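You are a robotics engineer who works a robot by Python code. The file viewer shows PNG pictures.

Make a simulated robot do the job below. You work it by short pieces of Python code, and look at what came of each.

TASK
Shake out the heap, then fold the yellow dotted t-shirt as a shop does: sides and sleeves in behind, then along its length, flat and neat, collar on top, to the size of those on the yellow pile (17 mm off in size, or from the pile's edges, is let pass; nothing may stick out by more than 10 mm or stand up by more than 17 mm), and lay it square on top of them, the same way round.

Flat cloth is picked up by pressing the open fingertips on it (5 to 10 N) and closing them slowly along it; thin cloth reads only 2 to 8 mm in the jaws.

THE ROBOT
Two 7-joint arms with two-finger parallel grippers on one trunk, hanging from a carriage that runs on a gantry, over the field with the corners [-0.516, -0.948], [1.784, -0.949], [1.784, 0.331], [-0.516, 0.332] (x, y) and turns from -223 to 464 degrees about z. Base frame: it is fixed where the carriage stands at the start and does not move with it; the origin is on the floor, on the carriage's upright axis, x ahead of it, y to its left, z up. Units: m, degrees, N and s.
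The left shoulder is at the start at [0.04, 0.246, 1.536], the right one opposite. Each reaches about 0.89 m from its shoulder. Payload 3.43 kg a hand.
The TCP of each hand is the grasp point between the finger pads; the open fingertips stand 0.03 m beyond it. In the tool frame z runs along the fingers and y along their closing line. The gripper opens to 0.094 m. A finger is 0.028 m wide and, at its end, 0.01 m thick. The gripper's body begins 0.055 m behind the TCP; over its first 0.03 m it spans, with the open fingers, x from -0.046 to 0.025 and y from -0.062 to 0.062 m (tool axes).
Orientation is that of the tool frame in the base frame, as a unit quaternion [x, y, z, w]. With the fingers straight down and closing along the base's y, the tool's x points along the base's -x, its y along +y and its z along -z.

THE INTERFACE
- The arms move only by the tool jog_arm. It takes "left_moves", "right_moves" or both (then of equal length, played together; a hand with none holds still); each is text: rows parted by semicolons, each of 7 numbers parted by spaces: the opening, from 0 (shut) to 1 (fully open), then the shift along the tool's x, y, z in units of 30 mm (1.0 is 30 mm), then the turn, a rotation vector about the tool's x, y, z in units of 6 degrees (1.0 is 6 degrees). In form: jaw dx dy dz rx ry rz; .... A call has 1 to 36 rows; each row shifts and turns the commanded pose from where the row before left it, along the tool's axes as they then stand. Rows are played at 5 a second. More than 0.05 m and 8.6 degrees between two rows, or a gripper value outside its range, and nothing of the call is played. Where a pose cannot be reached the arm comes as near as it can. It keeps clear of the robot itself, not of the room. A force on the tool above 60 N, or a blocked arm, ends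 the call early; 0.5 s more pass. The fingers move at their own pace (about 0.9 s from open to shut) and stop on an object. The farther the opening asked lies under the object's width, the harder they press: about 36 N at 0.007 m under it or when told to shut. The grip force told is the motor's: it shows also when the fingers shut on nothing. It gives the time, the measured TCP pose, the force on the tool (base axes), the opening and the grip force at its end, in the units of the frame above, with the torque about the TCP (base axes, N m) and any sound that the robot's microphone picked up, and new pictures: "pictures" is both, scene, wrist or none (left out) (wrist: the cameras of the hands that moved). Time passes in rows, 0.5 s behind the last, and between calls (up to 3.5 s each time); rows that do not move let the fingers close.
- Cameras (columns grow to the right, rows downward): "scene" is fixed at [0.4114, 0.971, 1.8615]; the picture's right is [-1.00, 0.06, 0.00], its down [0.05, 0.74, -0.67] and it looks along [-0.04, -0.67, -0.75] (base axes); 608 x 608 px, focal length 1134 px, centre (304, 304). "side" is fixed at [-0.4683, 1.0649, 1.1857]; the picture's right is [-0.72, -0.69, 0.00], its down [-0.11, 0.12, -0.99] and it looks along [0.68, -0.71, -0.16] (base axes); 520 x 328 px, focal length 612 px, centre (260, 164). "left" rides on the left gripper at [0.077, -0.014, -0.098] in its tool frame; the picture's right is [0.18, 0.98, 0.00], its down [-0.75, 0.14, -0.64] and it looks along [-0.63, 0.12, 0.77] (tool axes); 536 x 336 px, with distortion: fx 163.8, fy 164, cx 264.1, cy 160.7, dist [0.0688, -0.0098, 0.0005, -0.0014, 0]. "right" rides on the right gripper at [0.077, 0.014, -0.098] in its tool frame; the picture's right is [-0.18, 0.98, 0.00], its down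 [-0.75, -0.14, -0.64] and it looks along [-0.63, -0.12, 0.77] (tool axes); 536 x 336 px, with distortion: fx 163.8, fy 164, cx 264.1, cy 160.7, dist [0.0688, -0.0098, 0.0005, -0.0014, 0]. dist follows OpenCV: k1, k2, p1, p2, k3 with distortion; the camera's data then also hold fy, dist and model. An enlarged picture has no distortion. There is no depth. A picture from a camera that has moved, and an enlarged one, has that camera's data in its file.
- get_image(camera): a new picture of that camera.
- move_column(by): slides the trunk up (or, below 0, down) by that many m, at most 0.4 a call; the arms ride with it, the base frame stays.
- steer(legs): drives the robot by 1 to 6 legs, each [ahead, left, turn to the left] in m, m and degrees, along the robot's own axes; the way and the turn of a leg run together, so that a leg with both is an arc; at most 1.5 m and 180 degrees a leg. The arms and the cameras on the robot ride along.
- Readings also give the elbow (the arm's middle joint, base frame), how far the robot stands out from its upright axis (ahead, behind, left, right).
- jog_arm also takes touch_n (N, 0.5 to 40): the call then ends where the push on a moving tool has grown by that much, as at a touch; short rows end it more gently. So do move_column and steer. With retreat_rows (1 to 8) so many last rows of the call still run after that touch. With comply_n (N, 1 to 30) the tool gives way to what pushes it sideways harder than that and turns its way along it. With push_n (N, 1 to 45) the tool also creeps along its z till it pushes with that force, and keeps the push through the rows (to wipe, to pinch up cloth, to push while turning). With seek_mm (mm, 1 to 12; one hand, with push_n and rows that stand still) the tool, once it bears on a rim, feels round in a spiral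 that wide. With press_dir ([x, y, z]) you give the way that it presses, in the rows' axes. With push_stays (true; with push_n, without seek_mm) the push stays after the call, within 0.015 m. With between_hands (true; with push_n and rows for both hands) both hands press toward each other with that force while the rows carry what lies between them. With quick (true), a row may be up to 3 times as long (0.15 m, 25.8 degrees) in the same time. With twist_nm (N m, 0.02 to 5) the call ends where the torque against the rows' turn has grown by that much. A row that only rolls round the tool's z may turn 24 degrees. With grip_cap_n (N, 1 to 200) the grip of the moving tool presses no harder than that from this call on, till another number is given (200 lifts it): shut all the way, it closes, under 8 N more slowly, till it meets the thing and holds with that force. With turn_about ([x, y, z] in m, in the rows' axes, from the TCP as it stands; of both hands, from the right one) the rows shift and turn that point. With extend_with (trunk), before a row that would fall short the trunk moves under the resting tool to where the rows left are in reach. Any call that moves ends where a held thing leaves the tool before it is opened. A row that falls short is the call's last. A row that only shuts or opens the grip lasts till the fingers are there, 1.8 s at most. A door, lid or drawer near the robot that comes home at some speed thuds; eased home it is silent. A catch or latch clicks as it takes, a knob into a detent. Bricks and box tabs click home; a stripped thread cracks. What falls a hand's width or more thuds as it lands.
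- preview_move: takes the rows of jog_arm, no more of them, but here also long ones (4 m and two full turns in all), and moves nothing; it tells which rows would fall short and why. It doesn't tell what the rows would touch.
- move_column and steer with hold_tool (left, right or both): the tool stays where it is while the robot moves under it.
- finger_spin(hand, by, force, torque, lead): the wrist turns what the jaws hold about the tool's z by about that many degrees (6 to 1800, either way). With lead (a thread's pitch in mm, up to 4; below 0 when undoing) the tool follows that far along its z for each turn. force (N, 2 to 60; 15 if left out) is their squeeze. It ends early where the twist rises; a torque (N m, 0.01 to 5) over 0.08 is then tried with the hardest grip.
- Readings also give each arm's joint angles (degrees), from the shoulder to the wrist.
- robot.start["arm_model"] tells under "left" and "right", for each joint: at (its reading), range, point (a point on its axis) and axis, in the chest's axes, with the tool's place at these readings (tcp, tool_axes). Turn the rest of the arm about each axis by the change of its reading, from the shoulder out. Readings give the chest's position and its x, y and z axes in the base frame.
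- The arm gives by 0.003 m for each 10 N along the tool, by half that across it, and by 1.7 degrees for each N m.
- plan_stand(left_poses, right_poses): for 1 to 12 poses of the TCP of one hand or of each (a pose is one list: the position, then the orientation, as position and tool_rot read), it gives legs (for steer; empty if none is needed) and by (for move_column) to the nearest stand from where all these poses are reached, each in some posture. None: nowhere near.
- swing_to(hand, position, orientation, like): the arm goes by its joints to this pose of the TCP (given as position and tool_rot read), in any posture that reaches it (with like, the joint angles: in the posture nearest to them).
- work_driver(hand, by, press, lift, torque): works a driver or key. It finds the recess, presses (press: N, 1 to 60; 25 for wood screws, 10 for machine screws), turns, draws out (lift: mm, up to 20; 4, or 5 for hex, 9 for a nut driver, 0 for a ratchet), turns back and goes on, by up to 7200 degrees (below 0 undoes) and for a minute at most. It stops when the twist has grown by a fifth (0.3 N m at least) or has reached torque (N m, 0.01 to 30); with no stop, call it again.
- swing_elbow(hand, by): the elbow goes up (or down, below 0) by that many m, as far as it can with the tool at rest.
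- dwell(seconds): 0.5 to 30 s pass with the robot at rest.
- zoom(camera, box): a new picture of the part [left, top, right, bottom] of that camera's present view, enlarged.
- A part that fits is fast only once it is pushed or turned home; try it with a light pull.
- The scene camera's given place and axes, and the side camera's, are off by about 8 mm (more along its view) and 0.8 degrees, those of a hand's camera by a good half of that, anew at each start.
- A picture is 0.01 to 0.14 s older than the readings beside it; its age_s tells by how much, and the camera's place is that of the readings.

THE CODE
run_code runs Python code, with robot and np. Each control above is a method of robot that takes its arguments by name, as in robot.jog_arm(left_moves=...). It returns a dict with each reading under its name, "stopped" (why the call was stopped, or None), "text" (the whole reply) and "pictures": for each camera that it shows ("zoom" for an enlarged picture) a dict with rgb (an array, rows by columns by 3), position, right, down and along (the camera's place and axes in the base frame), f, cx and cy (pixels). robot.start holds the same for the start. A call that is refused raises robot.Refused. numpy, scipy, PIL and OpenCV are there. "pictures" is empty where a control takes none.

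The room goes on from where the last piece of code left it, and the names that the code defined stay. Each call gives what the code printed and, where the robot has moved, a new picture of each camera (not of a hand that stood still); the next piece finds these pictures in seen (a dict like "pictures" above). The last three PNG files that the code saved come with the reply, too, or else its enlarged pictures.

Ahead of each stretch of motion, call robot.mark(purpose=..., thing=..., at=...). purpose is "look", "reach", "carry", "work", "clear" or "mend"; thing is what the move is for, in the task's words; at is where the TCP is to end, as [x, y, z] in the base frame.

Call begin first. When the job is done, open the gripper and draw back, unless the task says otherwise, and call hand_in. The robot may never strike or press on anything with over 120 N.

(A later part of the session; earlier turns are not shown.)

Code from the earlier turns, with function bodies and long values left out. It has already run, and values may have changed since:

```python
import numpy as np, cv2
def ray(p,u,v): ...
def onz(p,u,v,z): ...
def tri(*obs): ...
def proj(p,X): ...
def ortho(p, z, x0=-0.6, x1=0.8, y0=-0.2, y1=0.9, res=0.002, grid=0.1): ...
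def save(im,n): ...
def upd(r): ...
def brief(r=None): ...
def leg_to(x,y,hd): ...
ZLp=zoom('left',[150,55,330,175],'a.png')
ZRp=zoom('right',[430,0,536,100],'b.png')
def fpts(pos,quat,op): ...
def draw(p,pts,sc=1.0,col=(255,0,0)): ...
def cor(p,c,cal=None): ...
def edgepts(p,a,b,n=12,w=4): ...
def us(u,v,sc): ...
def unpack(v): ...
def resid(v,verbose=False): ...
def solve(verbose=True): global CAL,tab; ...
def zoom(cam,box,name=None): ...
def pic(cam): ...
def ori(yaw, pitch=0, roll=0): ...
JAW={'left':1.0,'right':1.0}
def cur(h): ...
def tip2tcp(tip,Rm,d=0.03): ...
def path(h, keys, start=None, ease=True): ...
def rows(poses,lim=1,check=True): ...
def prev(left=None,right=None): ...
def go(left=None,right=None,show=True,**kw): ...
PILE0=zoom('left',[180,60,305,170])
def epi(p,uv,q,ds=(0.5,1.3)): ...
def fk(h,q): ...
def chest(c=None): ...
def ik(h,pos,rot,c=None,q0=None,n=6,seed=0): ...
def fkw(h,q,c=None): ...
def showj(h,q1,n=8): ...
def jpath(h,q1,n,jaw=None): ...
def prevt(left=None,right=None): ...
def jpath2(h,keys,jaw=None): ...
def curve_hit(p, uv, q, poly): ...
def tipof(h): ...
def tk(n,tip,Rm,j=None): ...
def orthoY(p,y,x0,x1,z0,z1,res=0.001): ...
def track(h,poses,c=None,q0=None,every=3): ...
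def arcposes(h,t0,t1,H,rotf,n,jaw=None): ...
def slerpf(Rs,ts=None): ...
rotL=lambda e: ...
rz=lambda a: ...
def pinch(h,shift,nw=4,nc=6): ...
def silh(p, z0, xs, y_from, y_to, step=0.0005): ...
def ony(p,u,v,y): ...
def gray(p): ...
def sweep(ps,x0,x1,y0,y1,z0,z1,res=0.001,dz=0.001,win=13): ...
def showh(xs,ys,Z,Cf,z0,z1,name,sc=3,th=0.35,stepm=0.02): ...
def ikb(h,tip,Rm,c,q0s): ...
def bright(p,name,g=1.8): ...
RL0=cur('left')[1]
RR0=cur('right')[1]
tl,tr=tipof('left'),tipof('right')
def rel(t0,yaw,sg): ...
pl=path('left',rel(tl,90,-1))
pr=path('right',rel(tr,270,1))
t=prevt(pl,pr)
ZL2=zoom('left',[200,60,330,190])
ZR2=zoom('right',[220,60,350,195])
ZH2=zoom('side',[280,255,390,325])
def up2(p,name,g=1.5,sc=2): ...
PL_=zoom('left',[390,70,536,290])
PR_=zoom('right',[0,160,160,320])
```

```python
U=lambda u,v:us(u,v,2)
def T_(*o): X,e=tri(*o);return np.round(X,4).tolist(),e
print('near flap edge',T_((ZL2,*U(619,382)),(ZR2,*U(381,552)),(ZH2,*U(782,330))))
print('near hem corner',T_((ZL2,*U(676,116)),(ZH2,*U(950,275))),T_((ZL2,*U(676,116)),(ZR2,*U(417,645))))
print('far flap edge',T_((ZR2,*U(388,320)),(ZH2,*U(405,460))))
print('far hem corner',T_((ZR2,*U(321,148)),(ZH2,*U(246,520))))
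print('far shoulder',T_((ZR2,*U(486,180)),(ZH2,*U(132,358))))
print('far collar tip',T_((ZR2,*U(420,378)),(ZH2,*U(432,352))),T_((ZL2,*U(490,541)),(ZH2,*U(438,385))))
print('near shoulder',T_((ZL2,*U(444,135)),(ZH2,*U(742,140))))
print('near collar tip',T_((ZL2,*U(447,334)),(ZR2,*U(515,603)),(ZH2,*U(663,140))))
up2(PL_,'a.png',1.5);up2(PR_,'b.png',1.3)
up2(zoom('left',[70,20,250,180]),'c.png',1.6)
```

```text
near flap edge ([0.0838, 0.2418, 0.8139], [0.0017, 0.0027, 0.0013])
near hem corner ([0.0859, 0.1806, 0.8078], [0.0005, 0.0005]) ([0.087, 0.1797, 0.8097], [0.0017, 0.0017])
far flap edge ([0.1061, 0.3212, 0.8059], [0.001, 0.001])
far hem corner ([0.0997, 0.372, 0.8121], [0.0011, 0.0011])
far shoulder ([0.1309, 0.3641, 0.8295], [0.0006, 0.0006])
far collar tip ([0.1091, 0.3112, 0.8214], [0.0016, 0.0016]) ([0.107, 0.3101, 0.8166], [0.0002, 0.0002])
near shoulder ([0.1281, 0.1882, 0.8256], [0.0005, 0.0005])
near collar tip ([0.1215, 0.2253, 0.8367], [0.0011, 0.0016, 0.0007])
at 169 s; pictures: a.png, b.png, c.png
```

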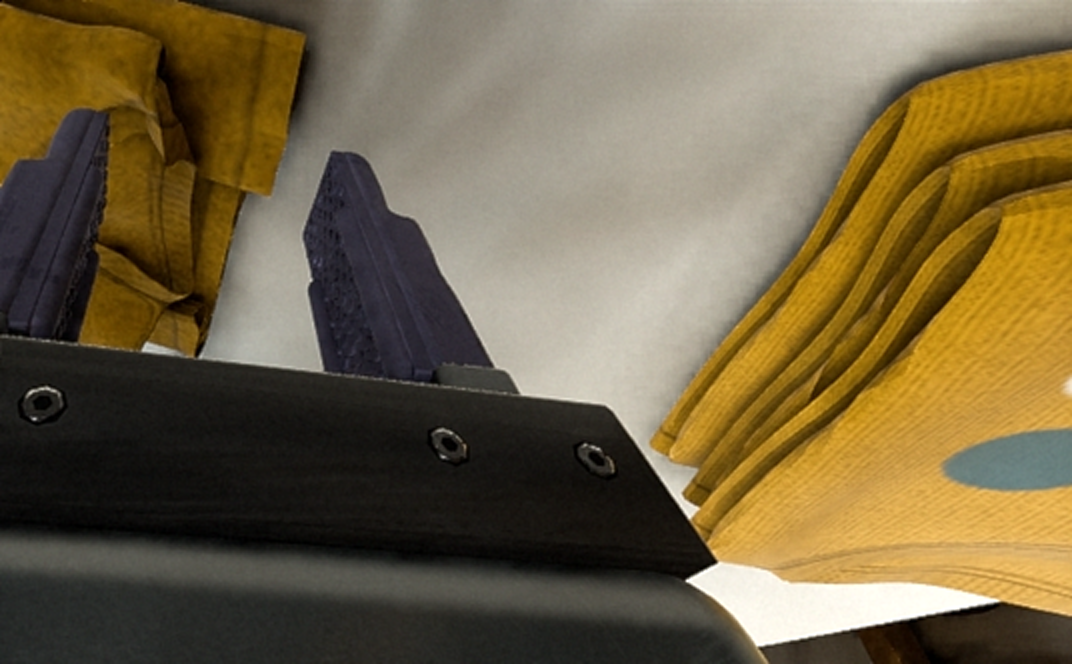

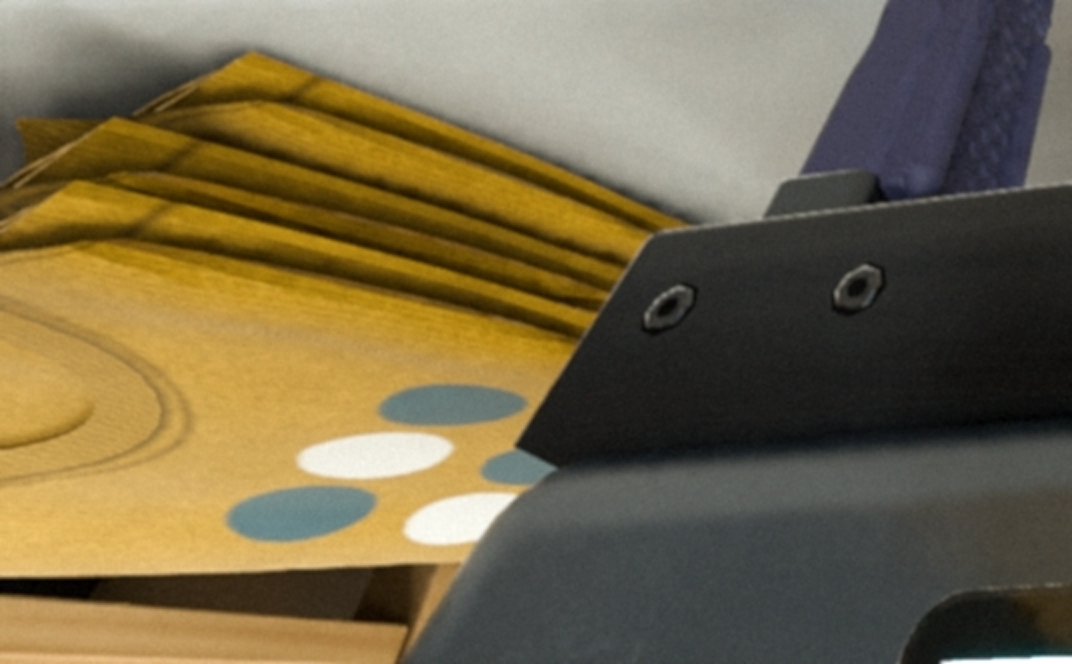

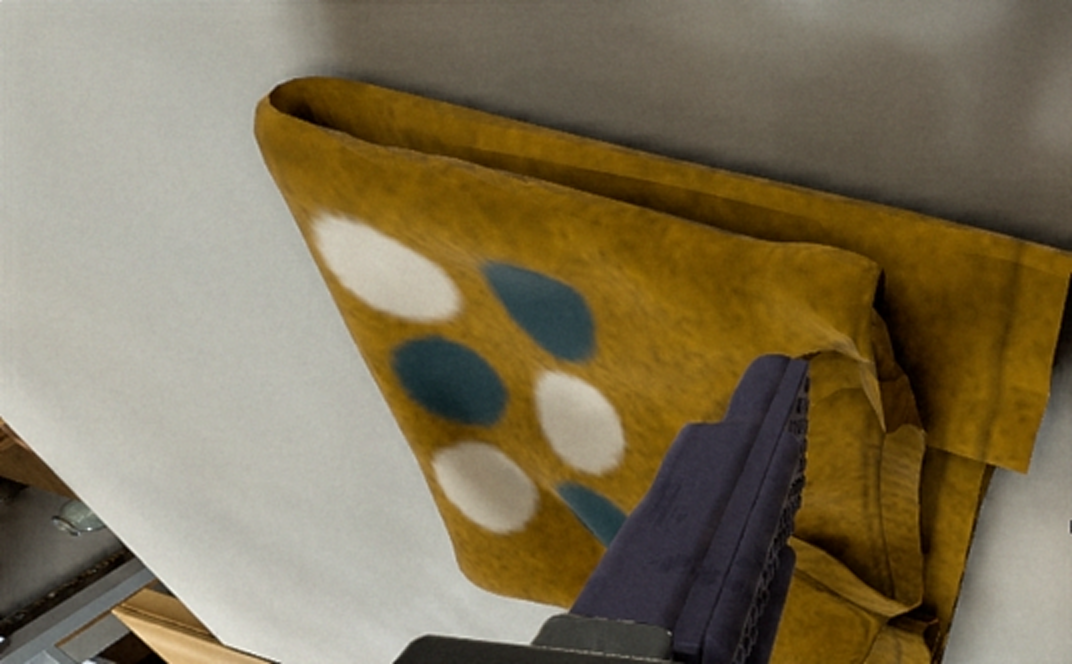

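```python
SC=zoom('scene',[310,370,570,580]);LC=zoom('left',[70,20,330,190]);RC=zoom('right',[220,20,440,195])
xs=[0.09,0.105,0.12,0.15,0.18,0.21,0.24,0.27]
print('far scene',silh(SC,0.806,xs,0.42,0.3));print('far right',silh(RC,0.807,xs,0.42,0.3));print('near left',silh(LC,0.807,xs,0.14,0.3))
print('fold end (scene)',[np.round(onz(SC,*uv,0.82),4) for uv in ((94,430),(62,120))])
save(np.clip(ortho(SC,0.81,0.07,0.37,0.15,0.41,0.0004,0.02)*1.8,0,255).astype(np.uint8),'a.png')
cZLp,cZRp=cor(ZLp,'left'),cor(ZRp,'right')
print('pile hem corner top',T_((PR_,*U(76,180)),(cZRp,367,273)),'shoulder',T_((PR_,*U(88,241)),(cZRp,397,266),(cZLp,222,292)))
print('pile hem mid',T_((PR_,*U(113,117)),(cZRp,343,258)),'bottom',T_((PR_,*U(251,52)),(cZRp,285,242)))
print('pile fold corner',T_((PL_,*U(998,205)),(cZLp,136,99)))
a=np.radians(113.5);ax=np.array([np.cos(a),np.sin(a),0]);ay=np.array([ax[1],-ax[0],0])
def orthoF(p,z,c,ax,half=(0.14,0.14),res=0.0004,grid=0.02,g=1.0):
    ay=np.array([ax[1],-ax[0],0]);us_=np.arange(-half[0],half[0],res);vs=np.arange(half[1],-half[1],-res);A,B=np.meshgrid(us_,vs)
    uv=proj(p,np.array([c[0],c[1],z])+A[...,None]*ay+B[...,None]*ax).astype(np.float32)
    im=np.clip(cv2.remap(np.ascontiguousarray(p['rgb']),uv[...,0],uv[...,1],cv2.INTER_CUBIC)*float(g),0,255).astype(np.uint8);ov=im.copy()
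    for k in np.arange(-0.2,0.21,grid):
        c_=int(round((k+half[0])/res));r_=int(round((half[1]-k)/res));cv2.line(ov,(c_,0),(c_,im.shape[0]),(0,200,255),1);cv2.line(ov,(0,r_),(im.shape[1],r_),(0,200,255),1)
    im=cv2.addWeighted(ov,0.35,im,0.65,0)
    for k in np.arange(-0.2,0.21,grid):
        c_=int(round((k+half[0])/res));r_=int(round((half[1]-k)/res));cv2.putText(im,f'{k*1000:.0f}',(c_+2,12),0,0.38,(255,0,0),1);cv2.putText(im,f'{k*1000:.0f}',(2,r_-2),0,0.38,(255,0,0),1)
    return im
PC=np.array([-0.190,0.222]);save(orthoF(PILE0,0.854,PC,ax),'b.png')
```

```text
far scene [None, 0.3715, 0.3745, 0.3755, 0.373, 0.3725, 0.375, 0.377]
far right [None, 0.373, 0.3765, 0.3775, 0.3755, 0.375, 0.377, 0.379]
near left [0.18, 0.1795, 0.18, 0.1805, 0.1815, 0.182, 0.182, 0.1825]
fold end (scene) [array([0.3061, 0.3585, 0.82  ]), array([0.3045, 0.1876, 0.82  ])]
pile hem corner top ([-0.1464, 0.3419, 0.8426], [0.0015, 0.0015]) shoulder ([-0.1448, 0.3348, 0.8548], [0.0023, 0.0011, 0.0013])
pile hem mid ([-0.1541, 0.3416, 0.8214], [0.0012, 0.0012]) bottom ([-0.1403, 0.3361, 0.8002], [0.0008, 0.0008])
pile fold corner ([-0.0745, 0.1621, 0.8511], [0.0015, 0.0015])
at 169 s; pictures: a.png, b.png
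```

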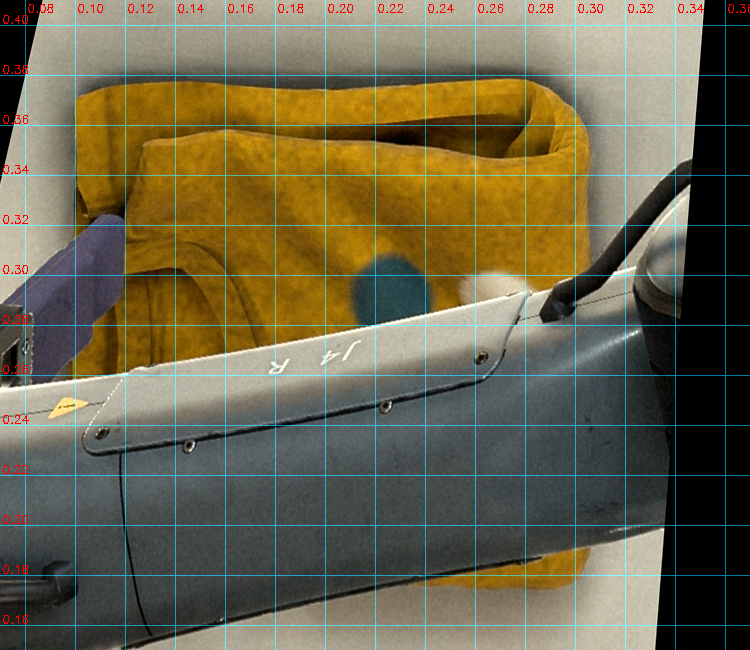

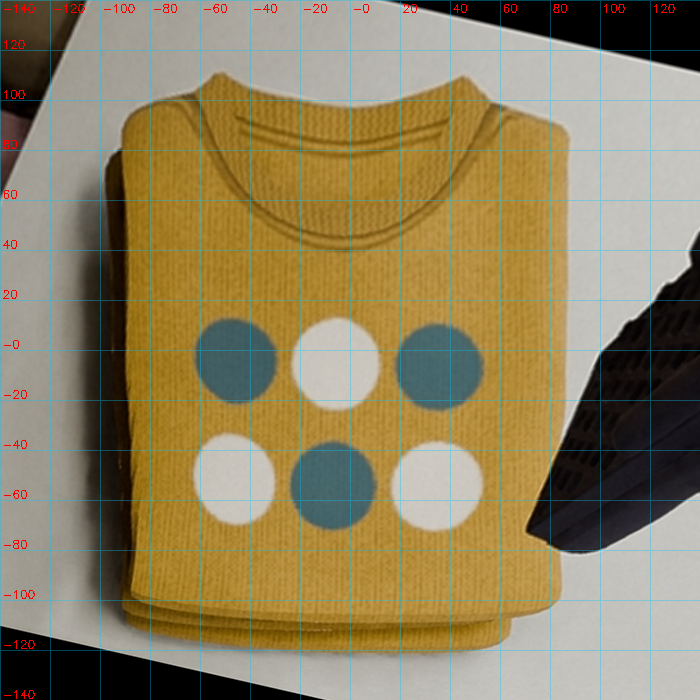

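```python
RLg=ori(90,5,8);RRg=ori(270,5,-8)
gL=np.array([0.132,0.204,0.817]);gR=np.array([0.131,0.350,0.817])
pl=path('left',[tk(4,gL+[-0.004,0,0.03],ori(90,5,4),0.39),tk(3,gL,RLg,0.39)]);pr=path('right',[tk(4,gR+[-0.004,0,0.03],ori(270,5,-4),0.39),tk(3,gR,RRg,0.39)])
K2=[(3,0.165,0.85,4),(4,0.225,0.925,2),(4,0.295,0.988,0),(4,0.22,0.947,-5),(4,0.165,0.887,-14),(3,0.14,0.852,-22)]
pl2=path('left',[tk(n,[x,0.203,z],ori(90,6,ro)) for n,x,z,ro in K2],start=pl[-1][:2]);pr2=path('right',[tk(n,[x,0.351,z],ori(270,6,-ro)) for n,x,z,ro in K2],start=pr[-1][:2])
print(prevt(pl+pl2[1:],pr+pr2[1:]))
```

```text
every row is in reach
at 169 s; pictures: scene, side
```

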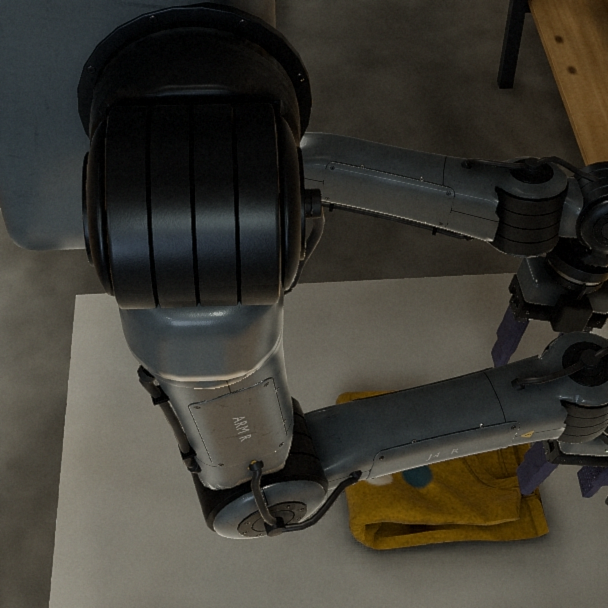

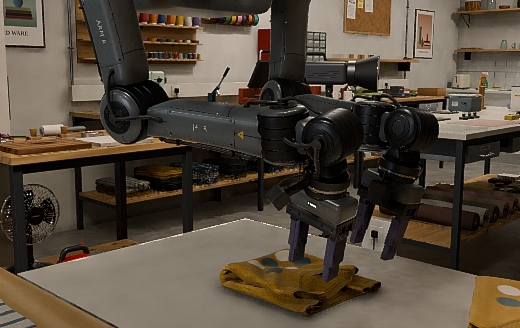

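```python
robot.mark(purpose='mend',thing='the fold along the length: collar short of the hem',at=[float(v) for v in pr[-1][0]])
r=go(pl,pr,show=False)
def still(h,n): return [(*cur(h),JAW[h])]*(n+1)
r=go(still('left',4),still('right',4),push_n=4)
print(tipof('left'),tipof('right'))
ZL2=zoom('left',[200,70,340,170]);ZR2=zoom('right',[190,70,330,170]);ZH2=zoom('side',[280,255,390,325]);bright(ZL2,'a.png',1.7);bright(ZR2,'b.png',1.4);up2(ZH2,'c.png',1.7)
```

```text
stopped None t 172.3
left [0.1354, 0.2016, 0.8433] [0.708, -0.702, -0.078, 0.015] F [-0.4, 0.5, 3.4] open 0.0371 0.1 q [-14.7, 1.8, -27.0, 97.1, 14.2, -73.7, -77.0]
right [0.1348, 0.3527, 0.844] [0.706, 0.703, -0.078, -0.019] F [0.9, 0.6, 3.2] open 0.0371 0.1 q [-13.0, 4.4, -29.6, 96.8, 8.5, -73.9, -68.8]
base [0.4647, 0.2806, 179.9] chest [0.4625, 0.2796, 1.4411]
["left joints allow a turn about the tool's z of: [260.0, -50.0]", "right joints allow a turn about the tool's z of: [70.0, -260.0]", 'stops so far: 1']
[0.13145625 0.20424716 0.8136784 ] [0.13069076 0.35021254 0.81438705]
at 173 s; pictures: scene, right, left, side, a.png, b.png, c.png
```

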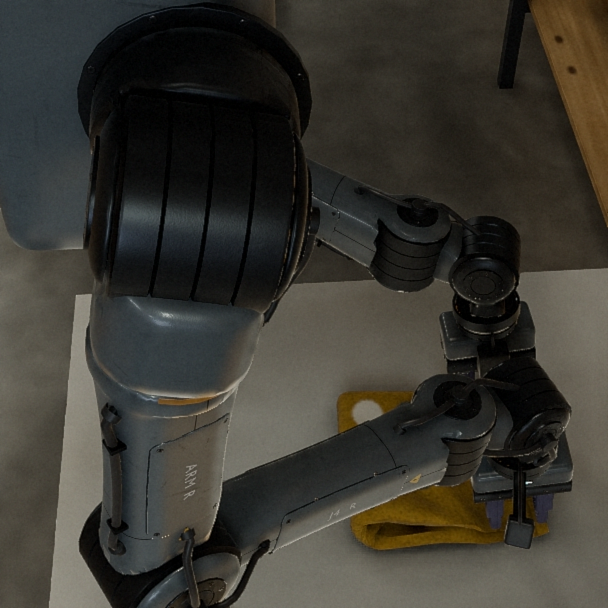

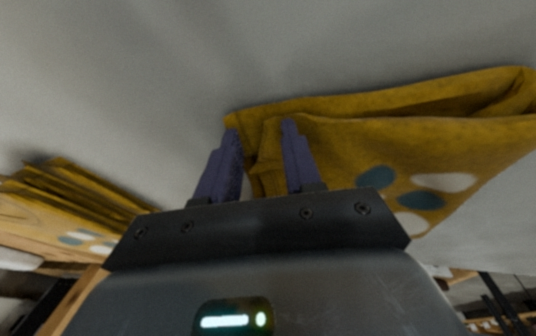

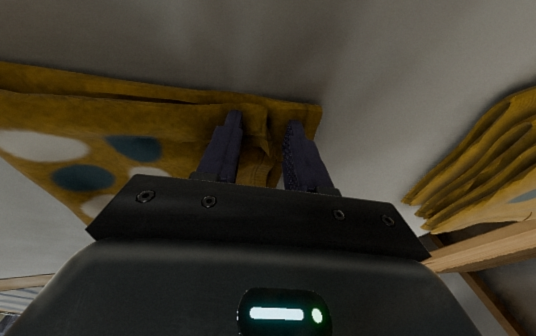

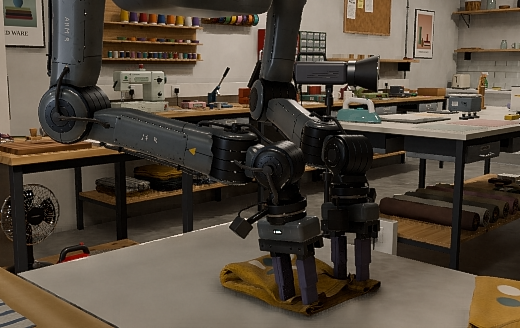

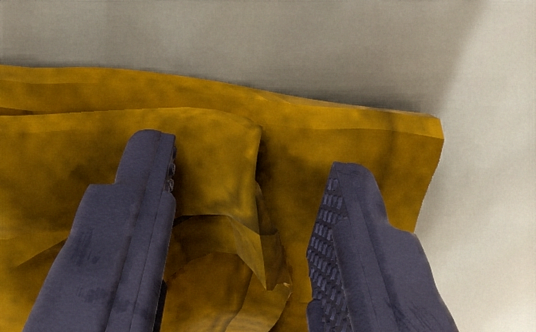

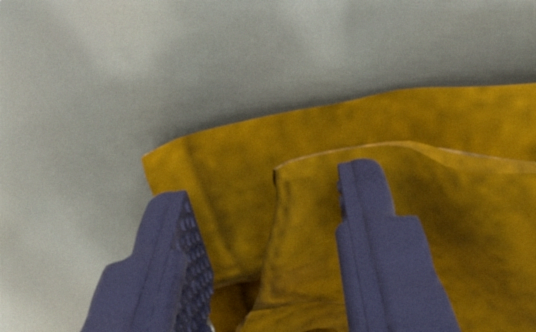

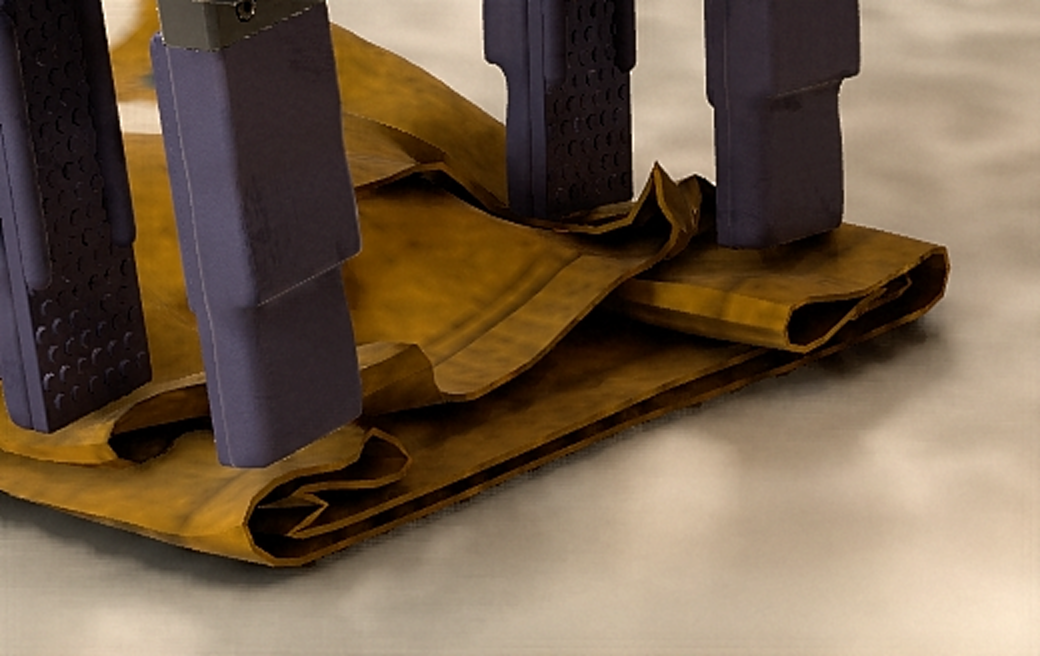

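```python
pl=pinch('left',[0.016,0,-0.002],nw=0,nc=6);pr=pinch('right',[0.016,0,-0.002],nw=0,nc=6)
r=go(pl,pr,push_n=4);print(tipof('left'),tipof('right'))
ZL2=zoom('left',[200,70,340,170]);ZR2=zoom('right',[190,70,330,170]);ZH2=zoom('side',[280,255,390,325]);bright(ZL2,'a.png',1.7);bright(ZR2,'b.png',1.4);up2(ZH2,'c.png',1.7)
```

```text
stopped None t 177.2
left [0.1496, 0.2026, 0.8411] [0.707, -0.702, -0.082, 0.018] F [-1.3, 0.7, 4.1] open 0.0035 11.9 q [-16.7, 3.0, -28.3, 98.5, 14.8, -72.2, -76.3]
right [0.149, 0.3517, 0.84] [0.706, 0.703, -0.079, -0.019] F [-3.1, 0.1, 4.2] open 0.0028 8.8 q [-14.5, 5.6, -31.0, 97.7, 9.2, -72.9, -67.9]
base [0.4647, 0.2806, 179.9] chest [0.462, 0.2797, 1.4411]
["left joints allow a turn about the tool's z of: [260.0, -50.0]", "right joints allow a turn about the tool's z of: [70.0, -260.0]", 'stops so far: 1']
[0.14536213 0.20529108 0.81152301] [0.14484901 0.34917072 0.81039642]
at 177 s; pictures: scene, right, left, side, a.png, b.png, c.png
```

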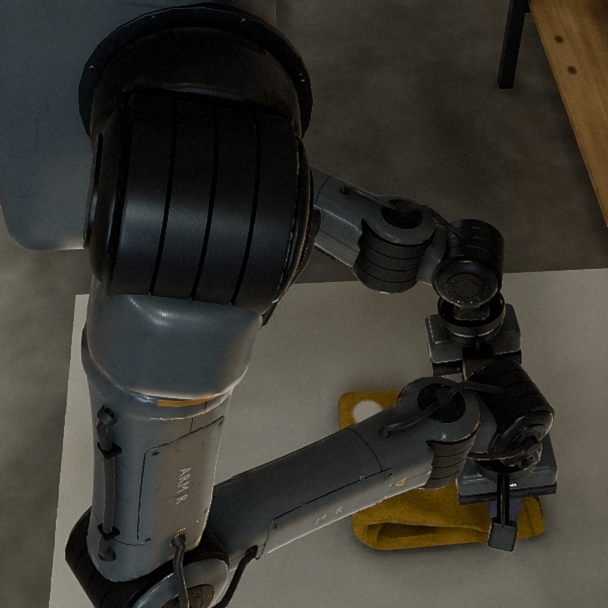

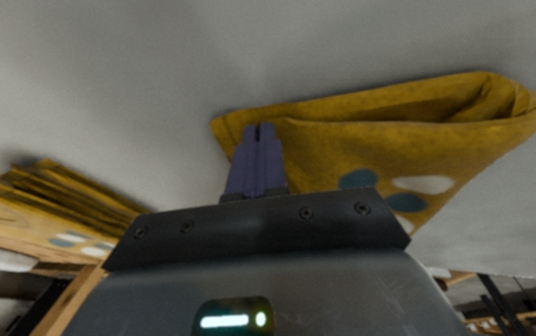

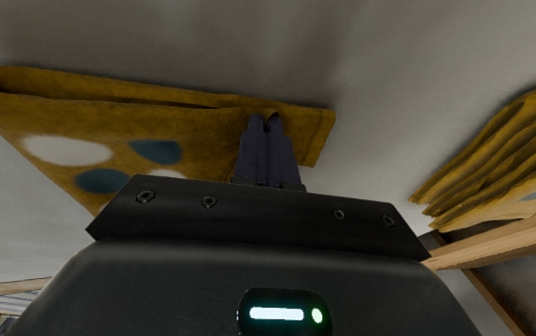

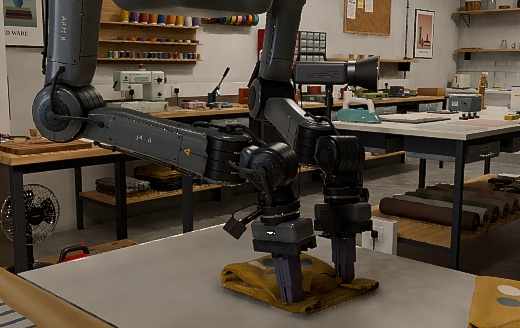

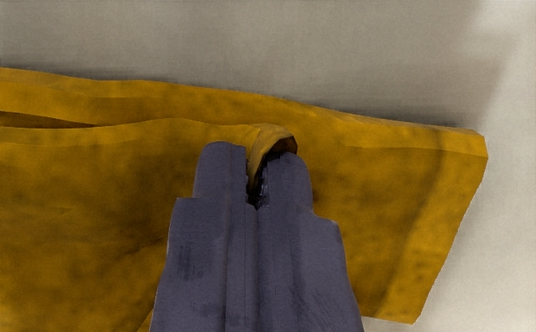

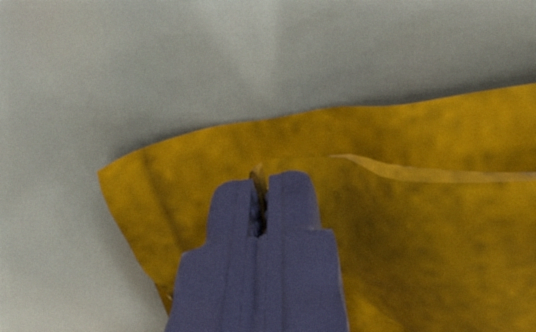

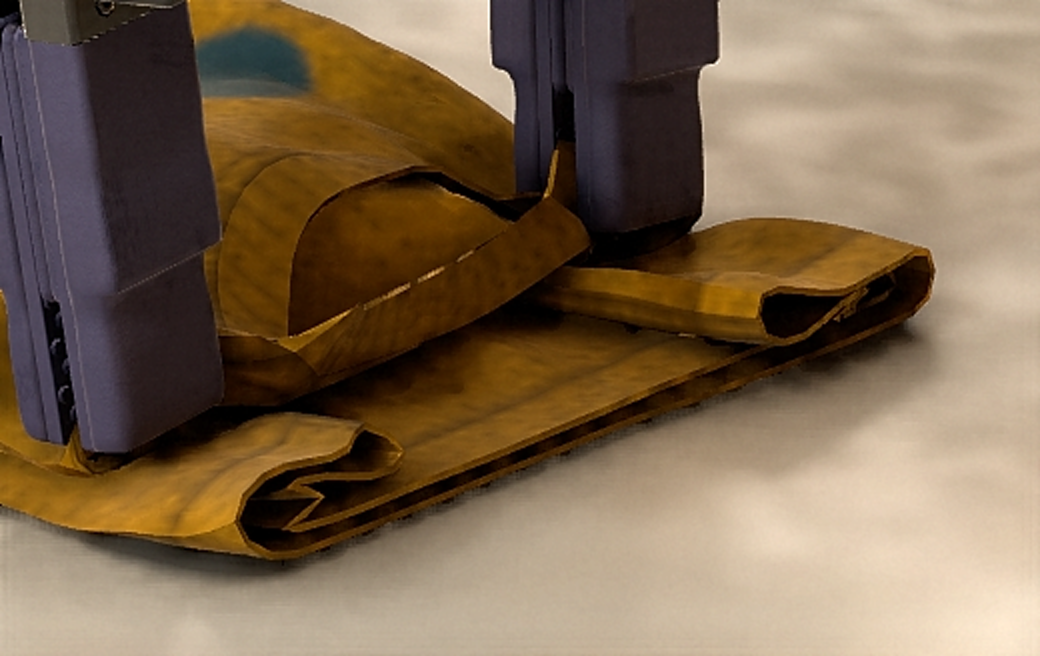

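```python
K2=[(3,0.160,0.855,6),(4,0.222,0.928,3),(5,0.295,0.992,0)]
pl=path('left',[tk(n,[x,0.204,z],ori(90,6,ro)) for n,x,z,ro in K2]);pr=path('right',[tk(n,[x,0.351,z],ori(270,6,-ro)) for n,x,z,ro in K2])
t=prevt(pl,pr);print(t)
if t.startswith('every'):
    r=go(pl,pr)
    ZH=zoom('side',[190,170,400,328]);up2(ZH,'a.png',1.6)
    SC=zoom('scene',[310,370,570,580]);save(np.clip(ortho(SC,0.81,0.07,0.37,0.15,0.41,0.0004,0.02)*1.8,0,255).astype(np.uint8),'b.png')
```

```text
every row is in reach
stopped None t 180.3
left [0.2966, 0.2012, 1.02] [0.707, -0.706, -0.033, -0.034] F [-1.9, 0.1, -1.4] open 0.0032 10.5 q [-18.8, 27.8, -52.7, 139.2, 17.7, -102.1, -49.3]
right [0.2965, 0.355, 1.0204] [0.707, 0.705, -0.038, 0.036] F [-0.6, 0.9, 0.3] open 0.0024 8.6 q [-22.7, 24.4, -47.7, 139.1, 9.6, -101.6, -47.4]
base [0.4647, 0.2806, 179.9] chest [0.4625, 0.2796, 1.4407]
["left joints allow a turn about the tool's z of: [130.0, -230.0]", "right joints allow a turn about the tool's z of: [20.0, -130.0]", 'stops so far: 1']
at 181 s; pictures: scene, right, left, side, a.png, b.png
```

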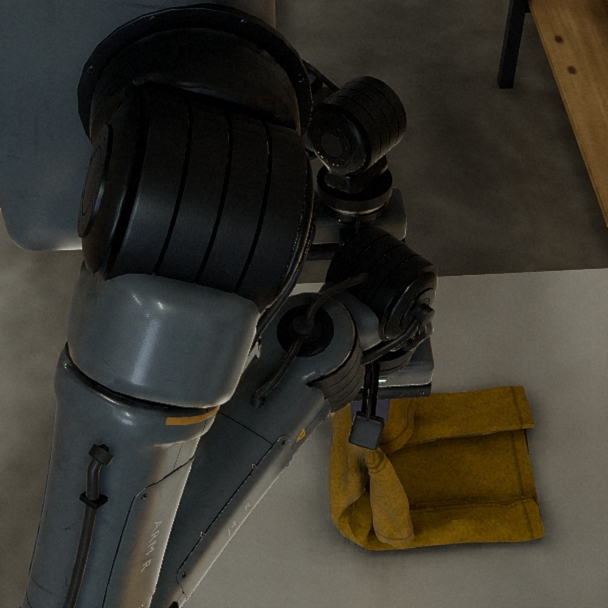

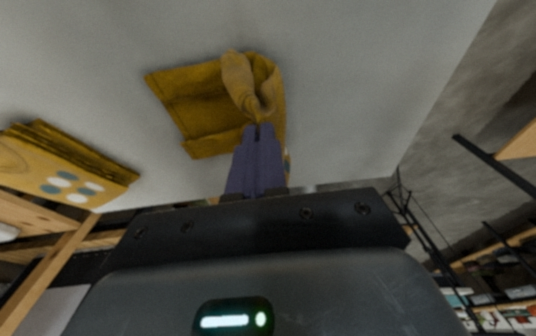

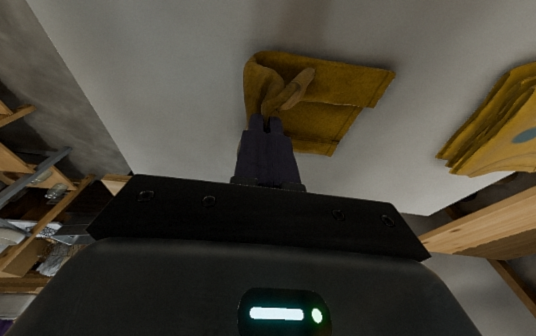

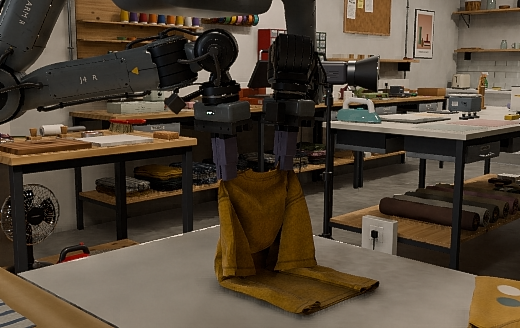

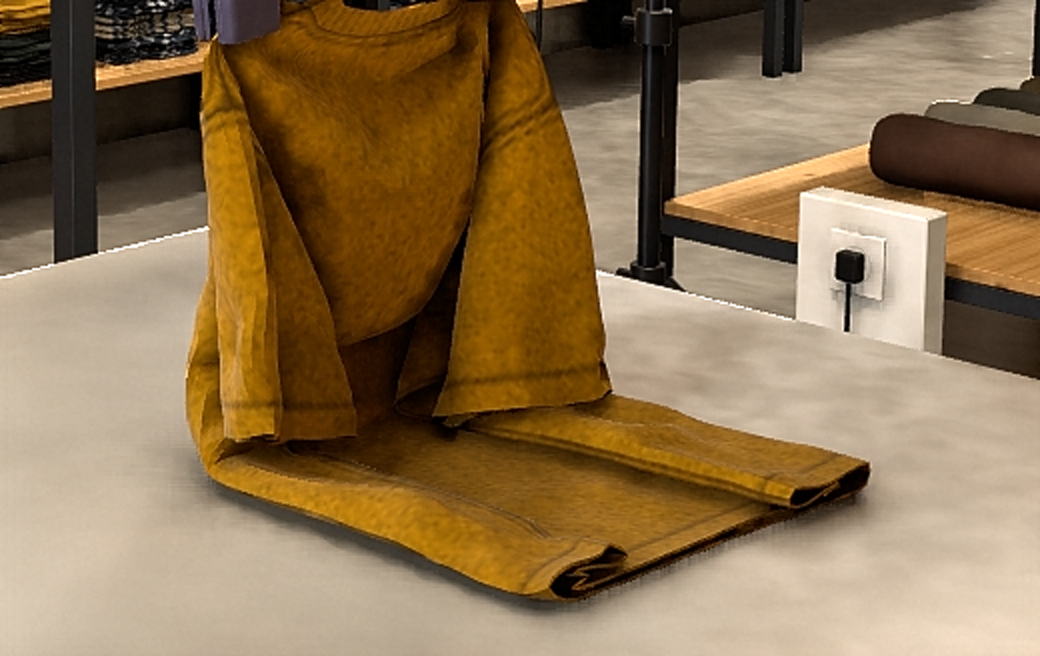

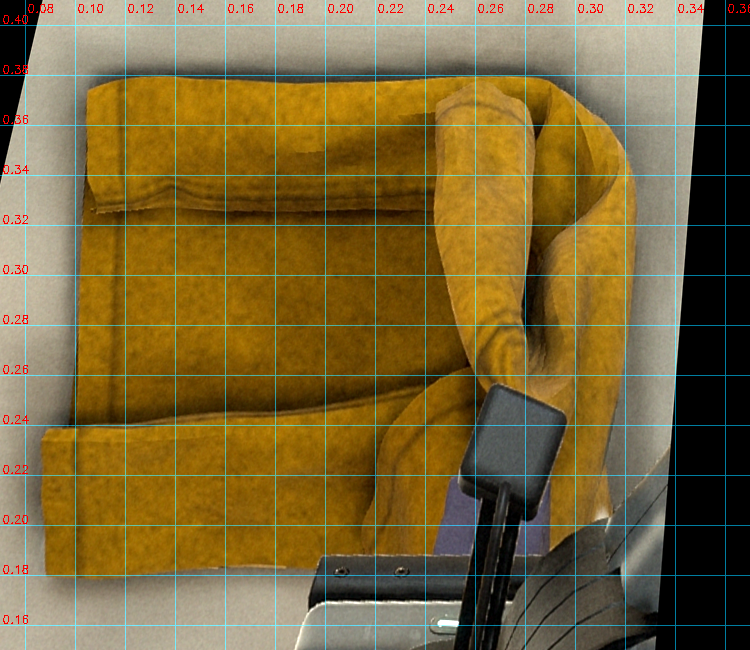

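```python
ok=None
for ros in((12,24,33,38),(8,18,26,30),(5,12,20,24)):
    K2=[(4,0.365,0.945),(4,0.435,0.875),(3,0.478,0.83),(3,0.497,0.818)]
    pl=path('left',[tk(n,[x,0.203,z],ori(90,6,ro)) for (n,x,z),ro in zip(K2,ros)]);pr=path('right',[tk(n,[x+0.004,0.353,z],ori(270,6,-ro)) for (n,x,z),ro in zip(K2,ros)])
    t=prevt(pl,pr);print(t)
    if t.startswith('every'): ok=1;break
if ok:
    robot.mark(purpose='mend',thing='the t-shirt: open the length fold, as the sleeves swung out',at=[float(v) for v in pr[-1][0]])
    r=go(pl,pr)
    ZH=zoom('side',[140,200,390,328]);up2(ZH,'a.png',1.6)
```

```text
every row is in reach
stopped None t 184.8
left [0.515, 0.2005, 0.8427] [0.679, -0.656, -0.267, 0.193] F [-1.1, 2.5, -0.8] open 0.0032 10.6 q [18.2, 0.7, -146.8, 91.8, -45.9, -111.9, 105.7]
right [0.5191, 0.355, 0.8431] [0.679, 0.657, -0.263, -0.195] F [-2.0, 2.3, -1.7] open 0.0024 8.9 q [17.7, 0.4, -146.5, 91.4, -45.7, -111.9, 104.5]
base [0.4647, 0.2806, 179.9] chest [0.4624, 0.2797, 1.4411]
["left joints allow a turn about the tool's z of: [70.0, -60.0]", "right joints allow a turn about the tool's z of: [60.0, -70.0]", 'stops so far: 1']
at 185 s; pictures: scene, right, left, side, a.png
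```

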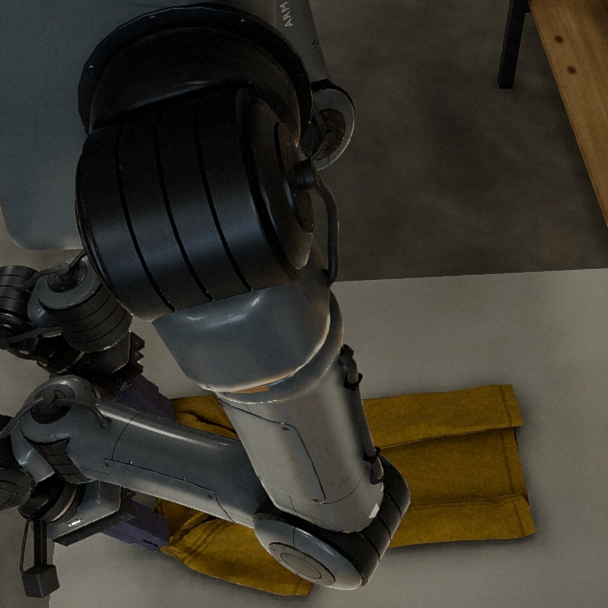

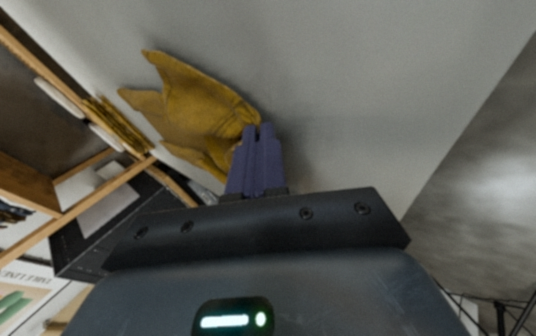

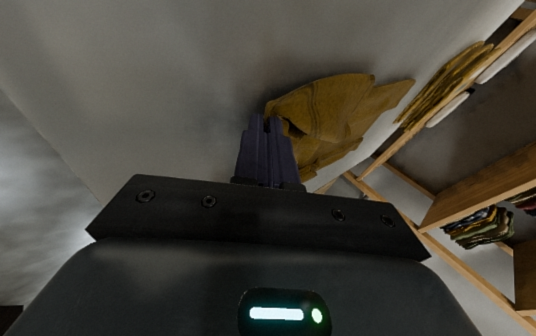

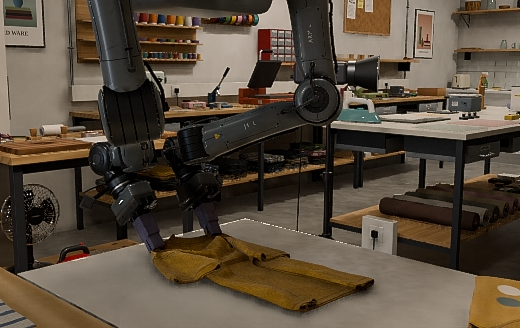

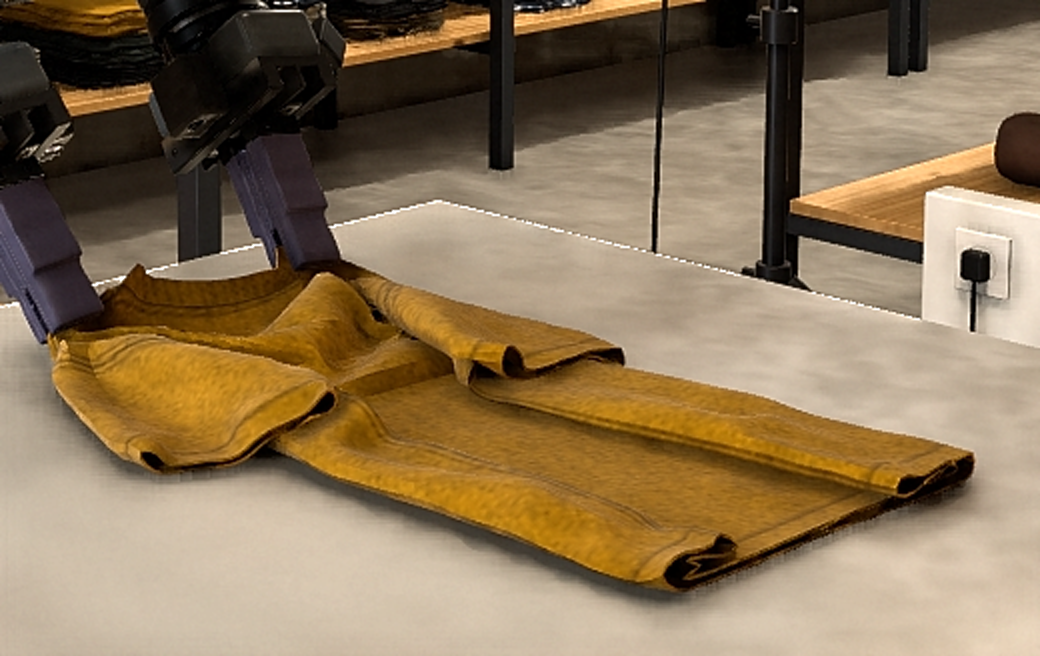

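```python
tl,tr=tipof('left'),tipof('right')
def rel(t0,yaw,sg): return [tk(2,t0+[0,0,0.002],ori(yaw,6,sg*37),0.2),tk(1,t0+[0.002,0,0.001],ori(yaw,6,sg*35),0.2),tk(4,t0+[0.04,0,0.0],ori(yaw,6,sg*28),0.22),tk(6,t0+[0.03,0,0.10],ori(yaw,6,sg*5),0.45)]
pl=path('left',rel(tl,90,1));pr=path('right',rel(tr,270,-1))
t=prevt(pl,pr);print(t)
if t.startswith('every'):
    robot.mark(purpose='clear',thing='the shoulders of the t-shirt',at=[float(v) for v in pr[-1][0]])
    r=go(pl,pr)
    ZH=zoom('side',[140,200,390,328]);up2(ZH,'a.png',1.6)
    LC=pic('left');RC=pic('right')
    save(np.clip(ortho(LC,0.812,0.25,0.6,0.1,0.46,0.0006,0.05)*1.6,0,255).astype(np.uint8),'b.png');save(np.clip(ortho(RC,0.812,0.25,0.6,0.1,0.46,0.0006,0.05)*1.3,0,255).astype(np.uint8),'c.png')
```

```text
every row is in reach
stopped None t 188.1
left [0.5288, 0.1996, 0.9491] [0.706, -0.705, -0.068, -0.008] F [-0.8, 2.1, -0.1] open 0.0423 0.0 q [18.5, 25.7, -120.9, 127.5, -49.6, -94.9, 77.3]
right [0.5338, 0.3564, 0.9487] [0.706, 0.705, -0.069, 0.009] F [-1.9, 1.5, -1.1] open 0.0427 0.0 q [17.6, 25.1, -120.6, 126.8, -51.1, -95.3, 78.2]
base [0.4647, 0.2806, 179.9] chest [0.4625, 0.2795, 1.4409]
["left joints allow a turn about the tool's z of: [260.0, -120.0]", "right joints allow a turn about the tool's z of: [120.0, -260.0]", 'stops so far: 1']
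at 188 s; pictures: scene, right, left, side, a.png, b.png, c.png
```

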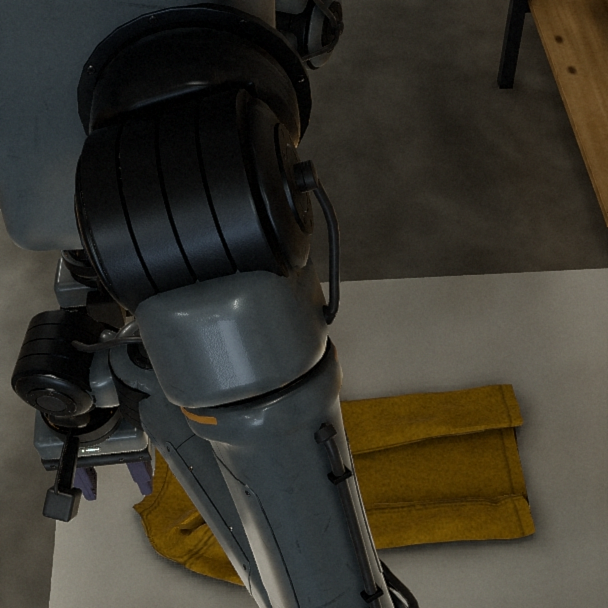

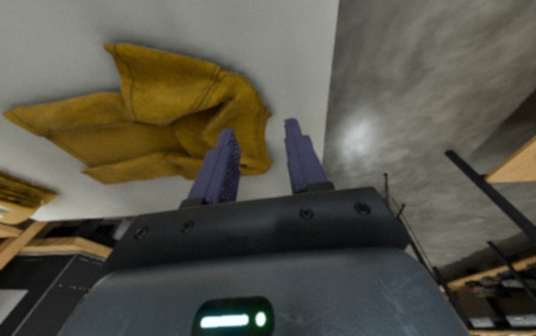

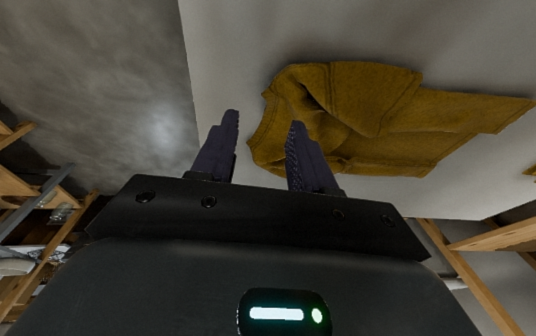

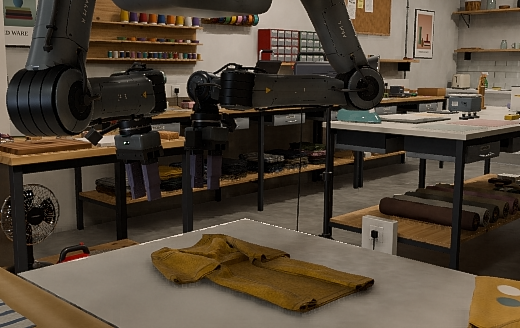

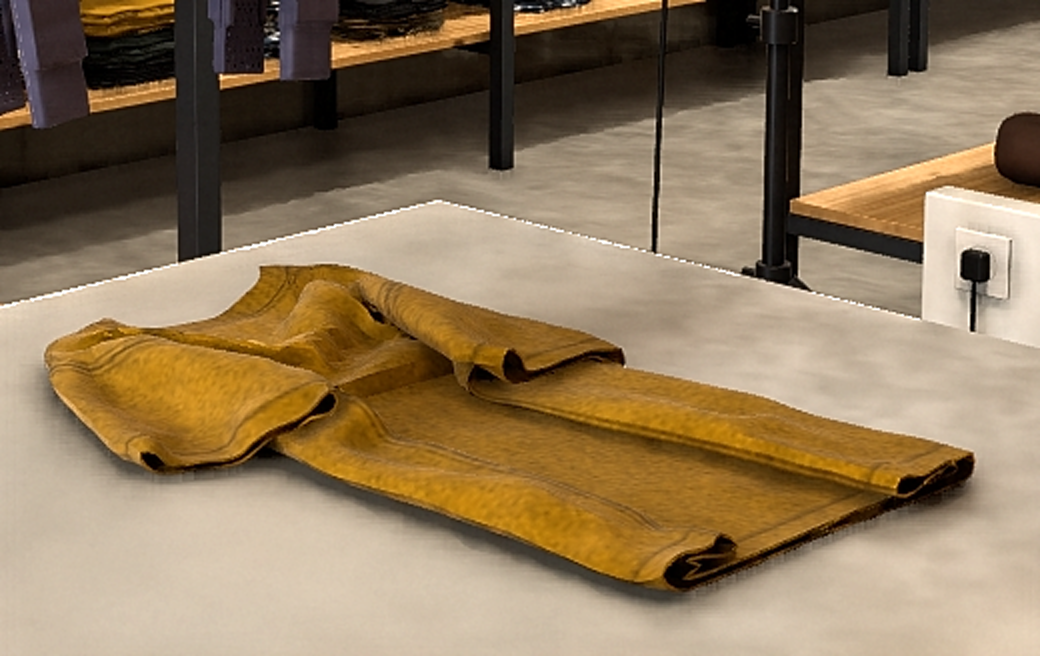

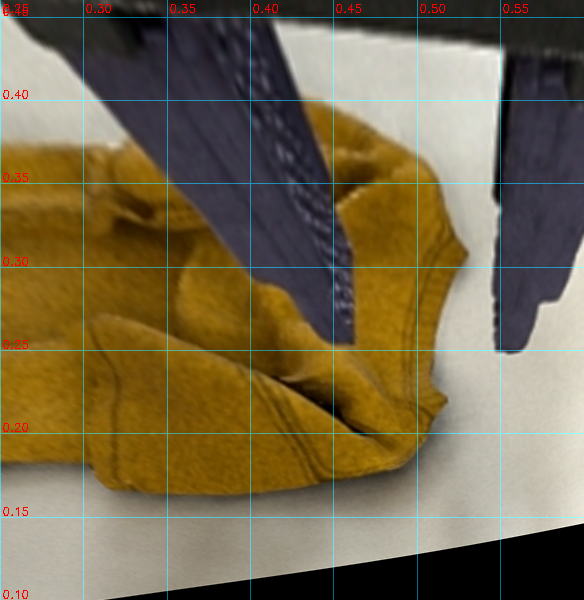

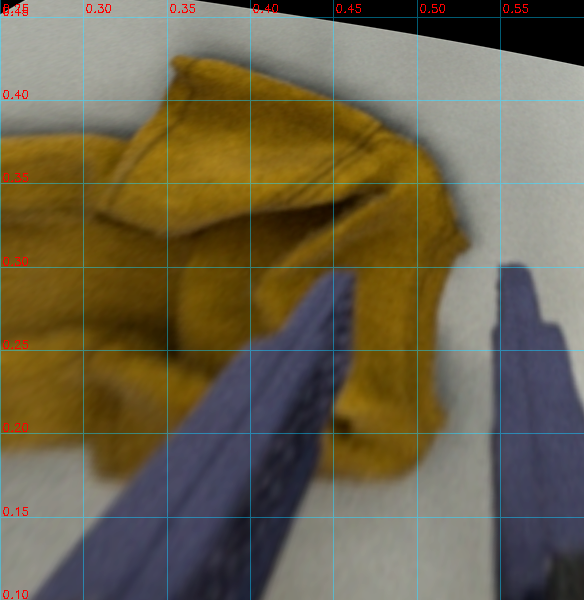

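```python
ZL=zoom('left',[320,40,470,150]);up2(ZL,'a.png',1.8)
ZR=zoom('right',[80,25,240,140]);up2(ZR,'b.png',1.4)
ZH=zoom('side',[225,225,320,285]);up2(ZH,'c.png',1.7)
```

```text
at 188 s; pictures: a.png, b.png, c.png
```

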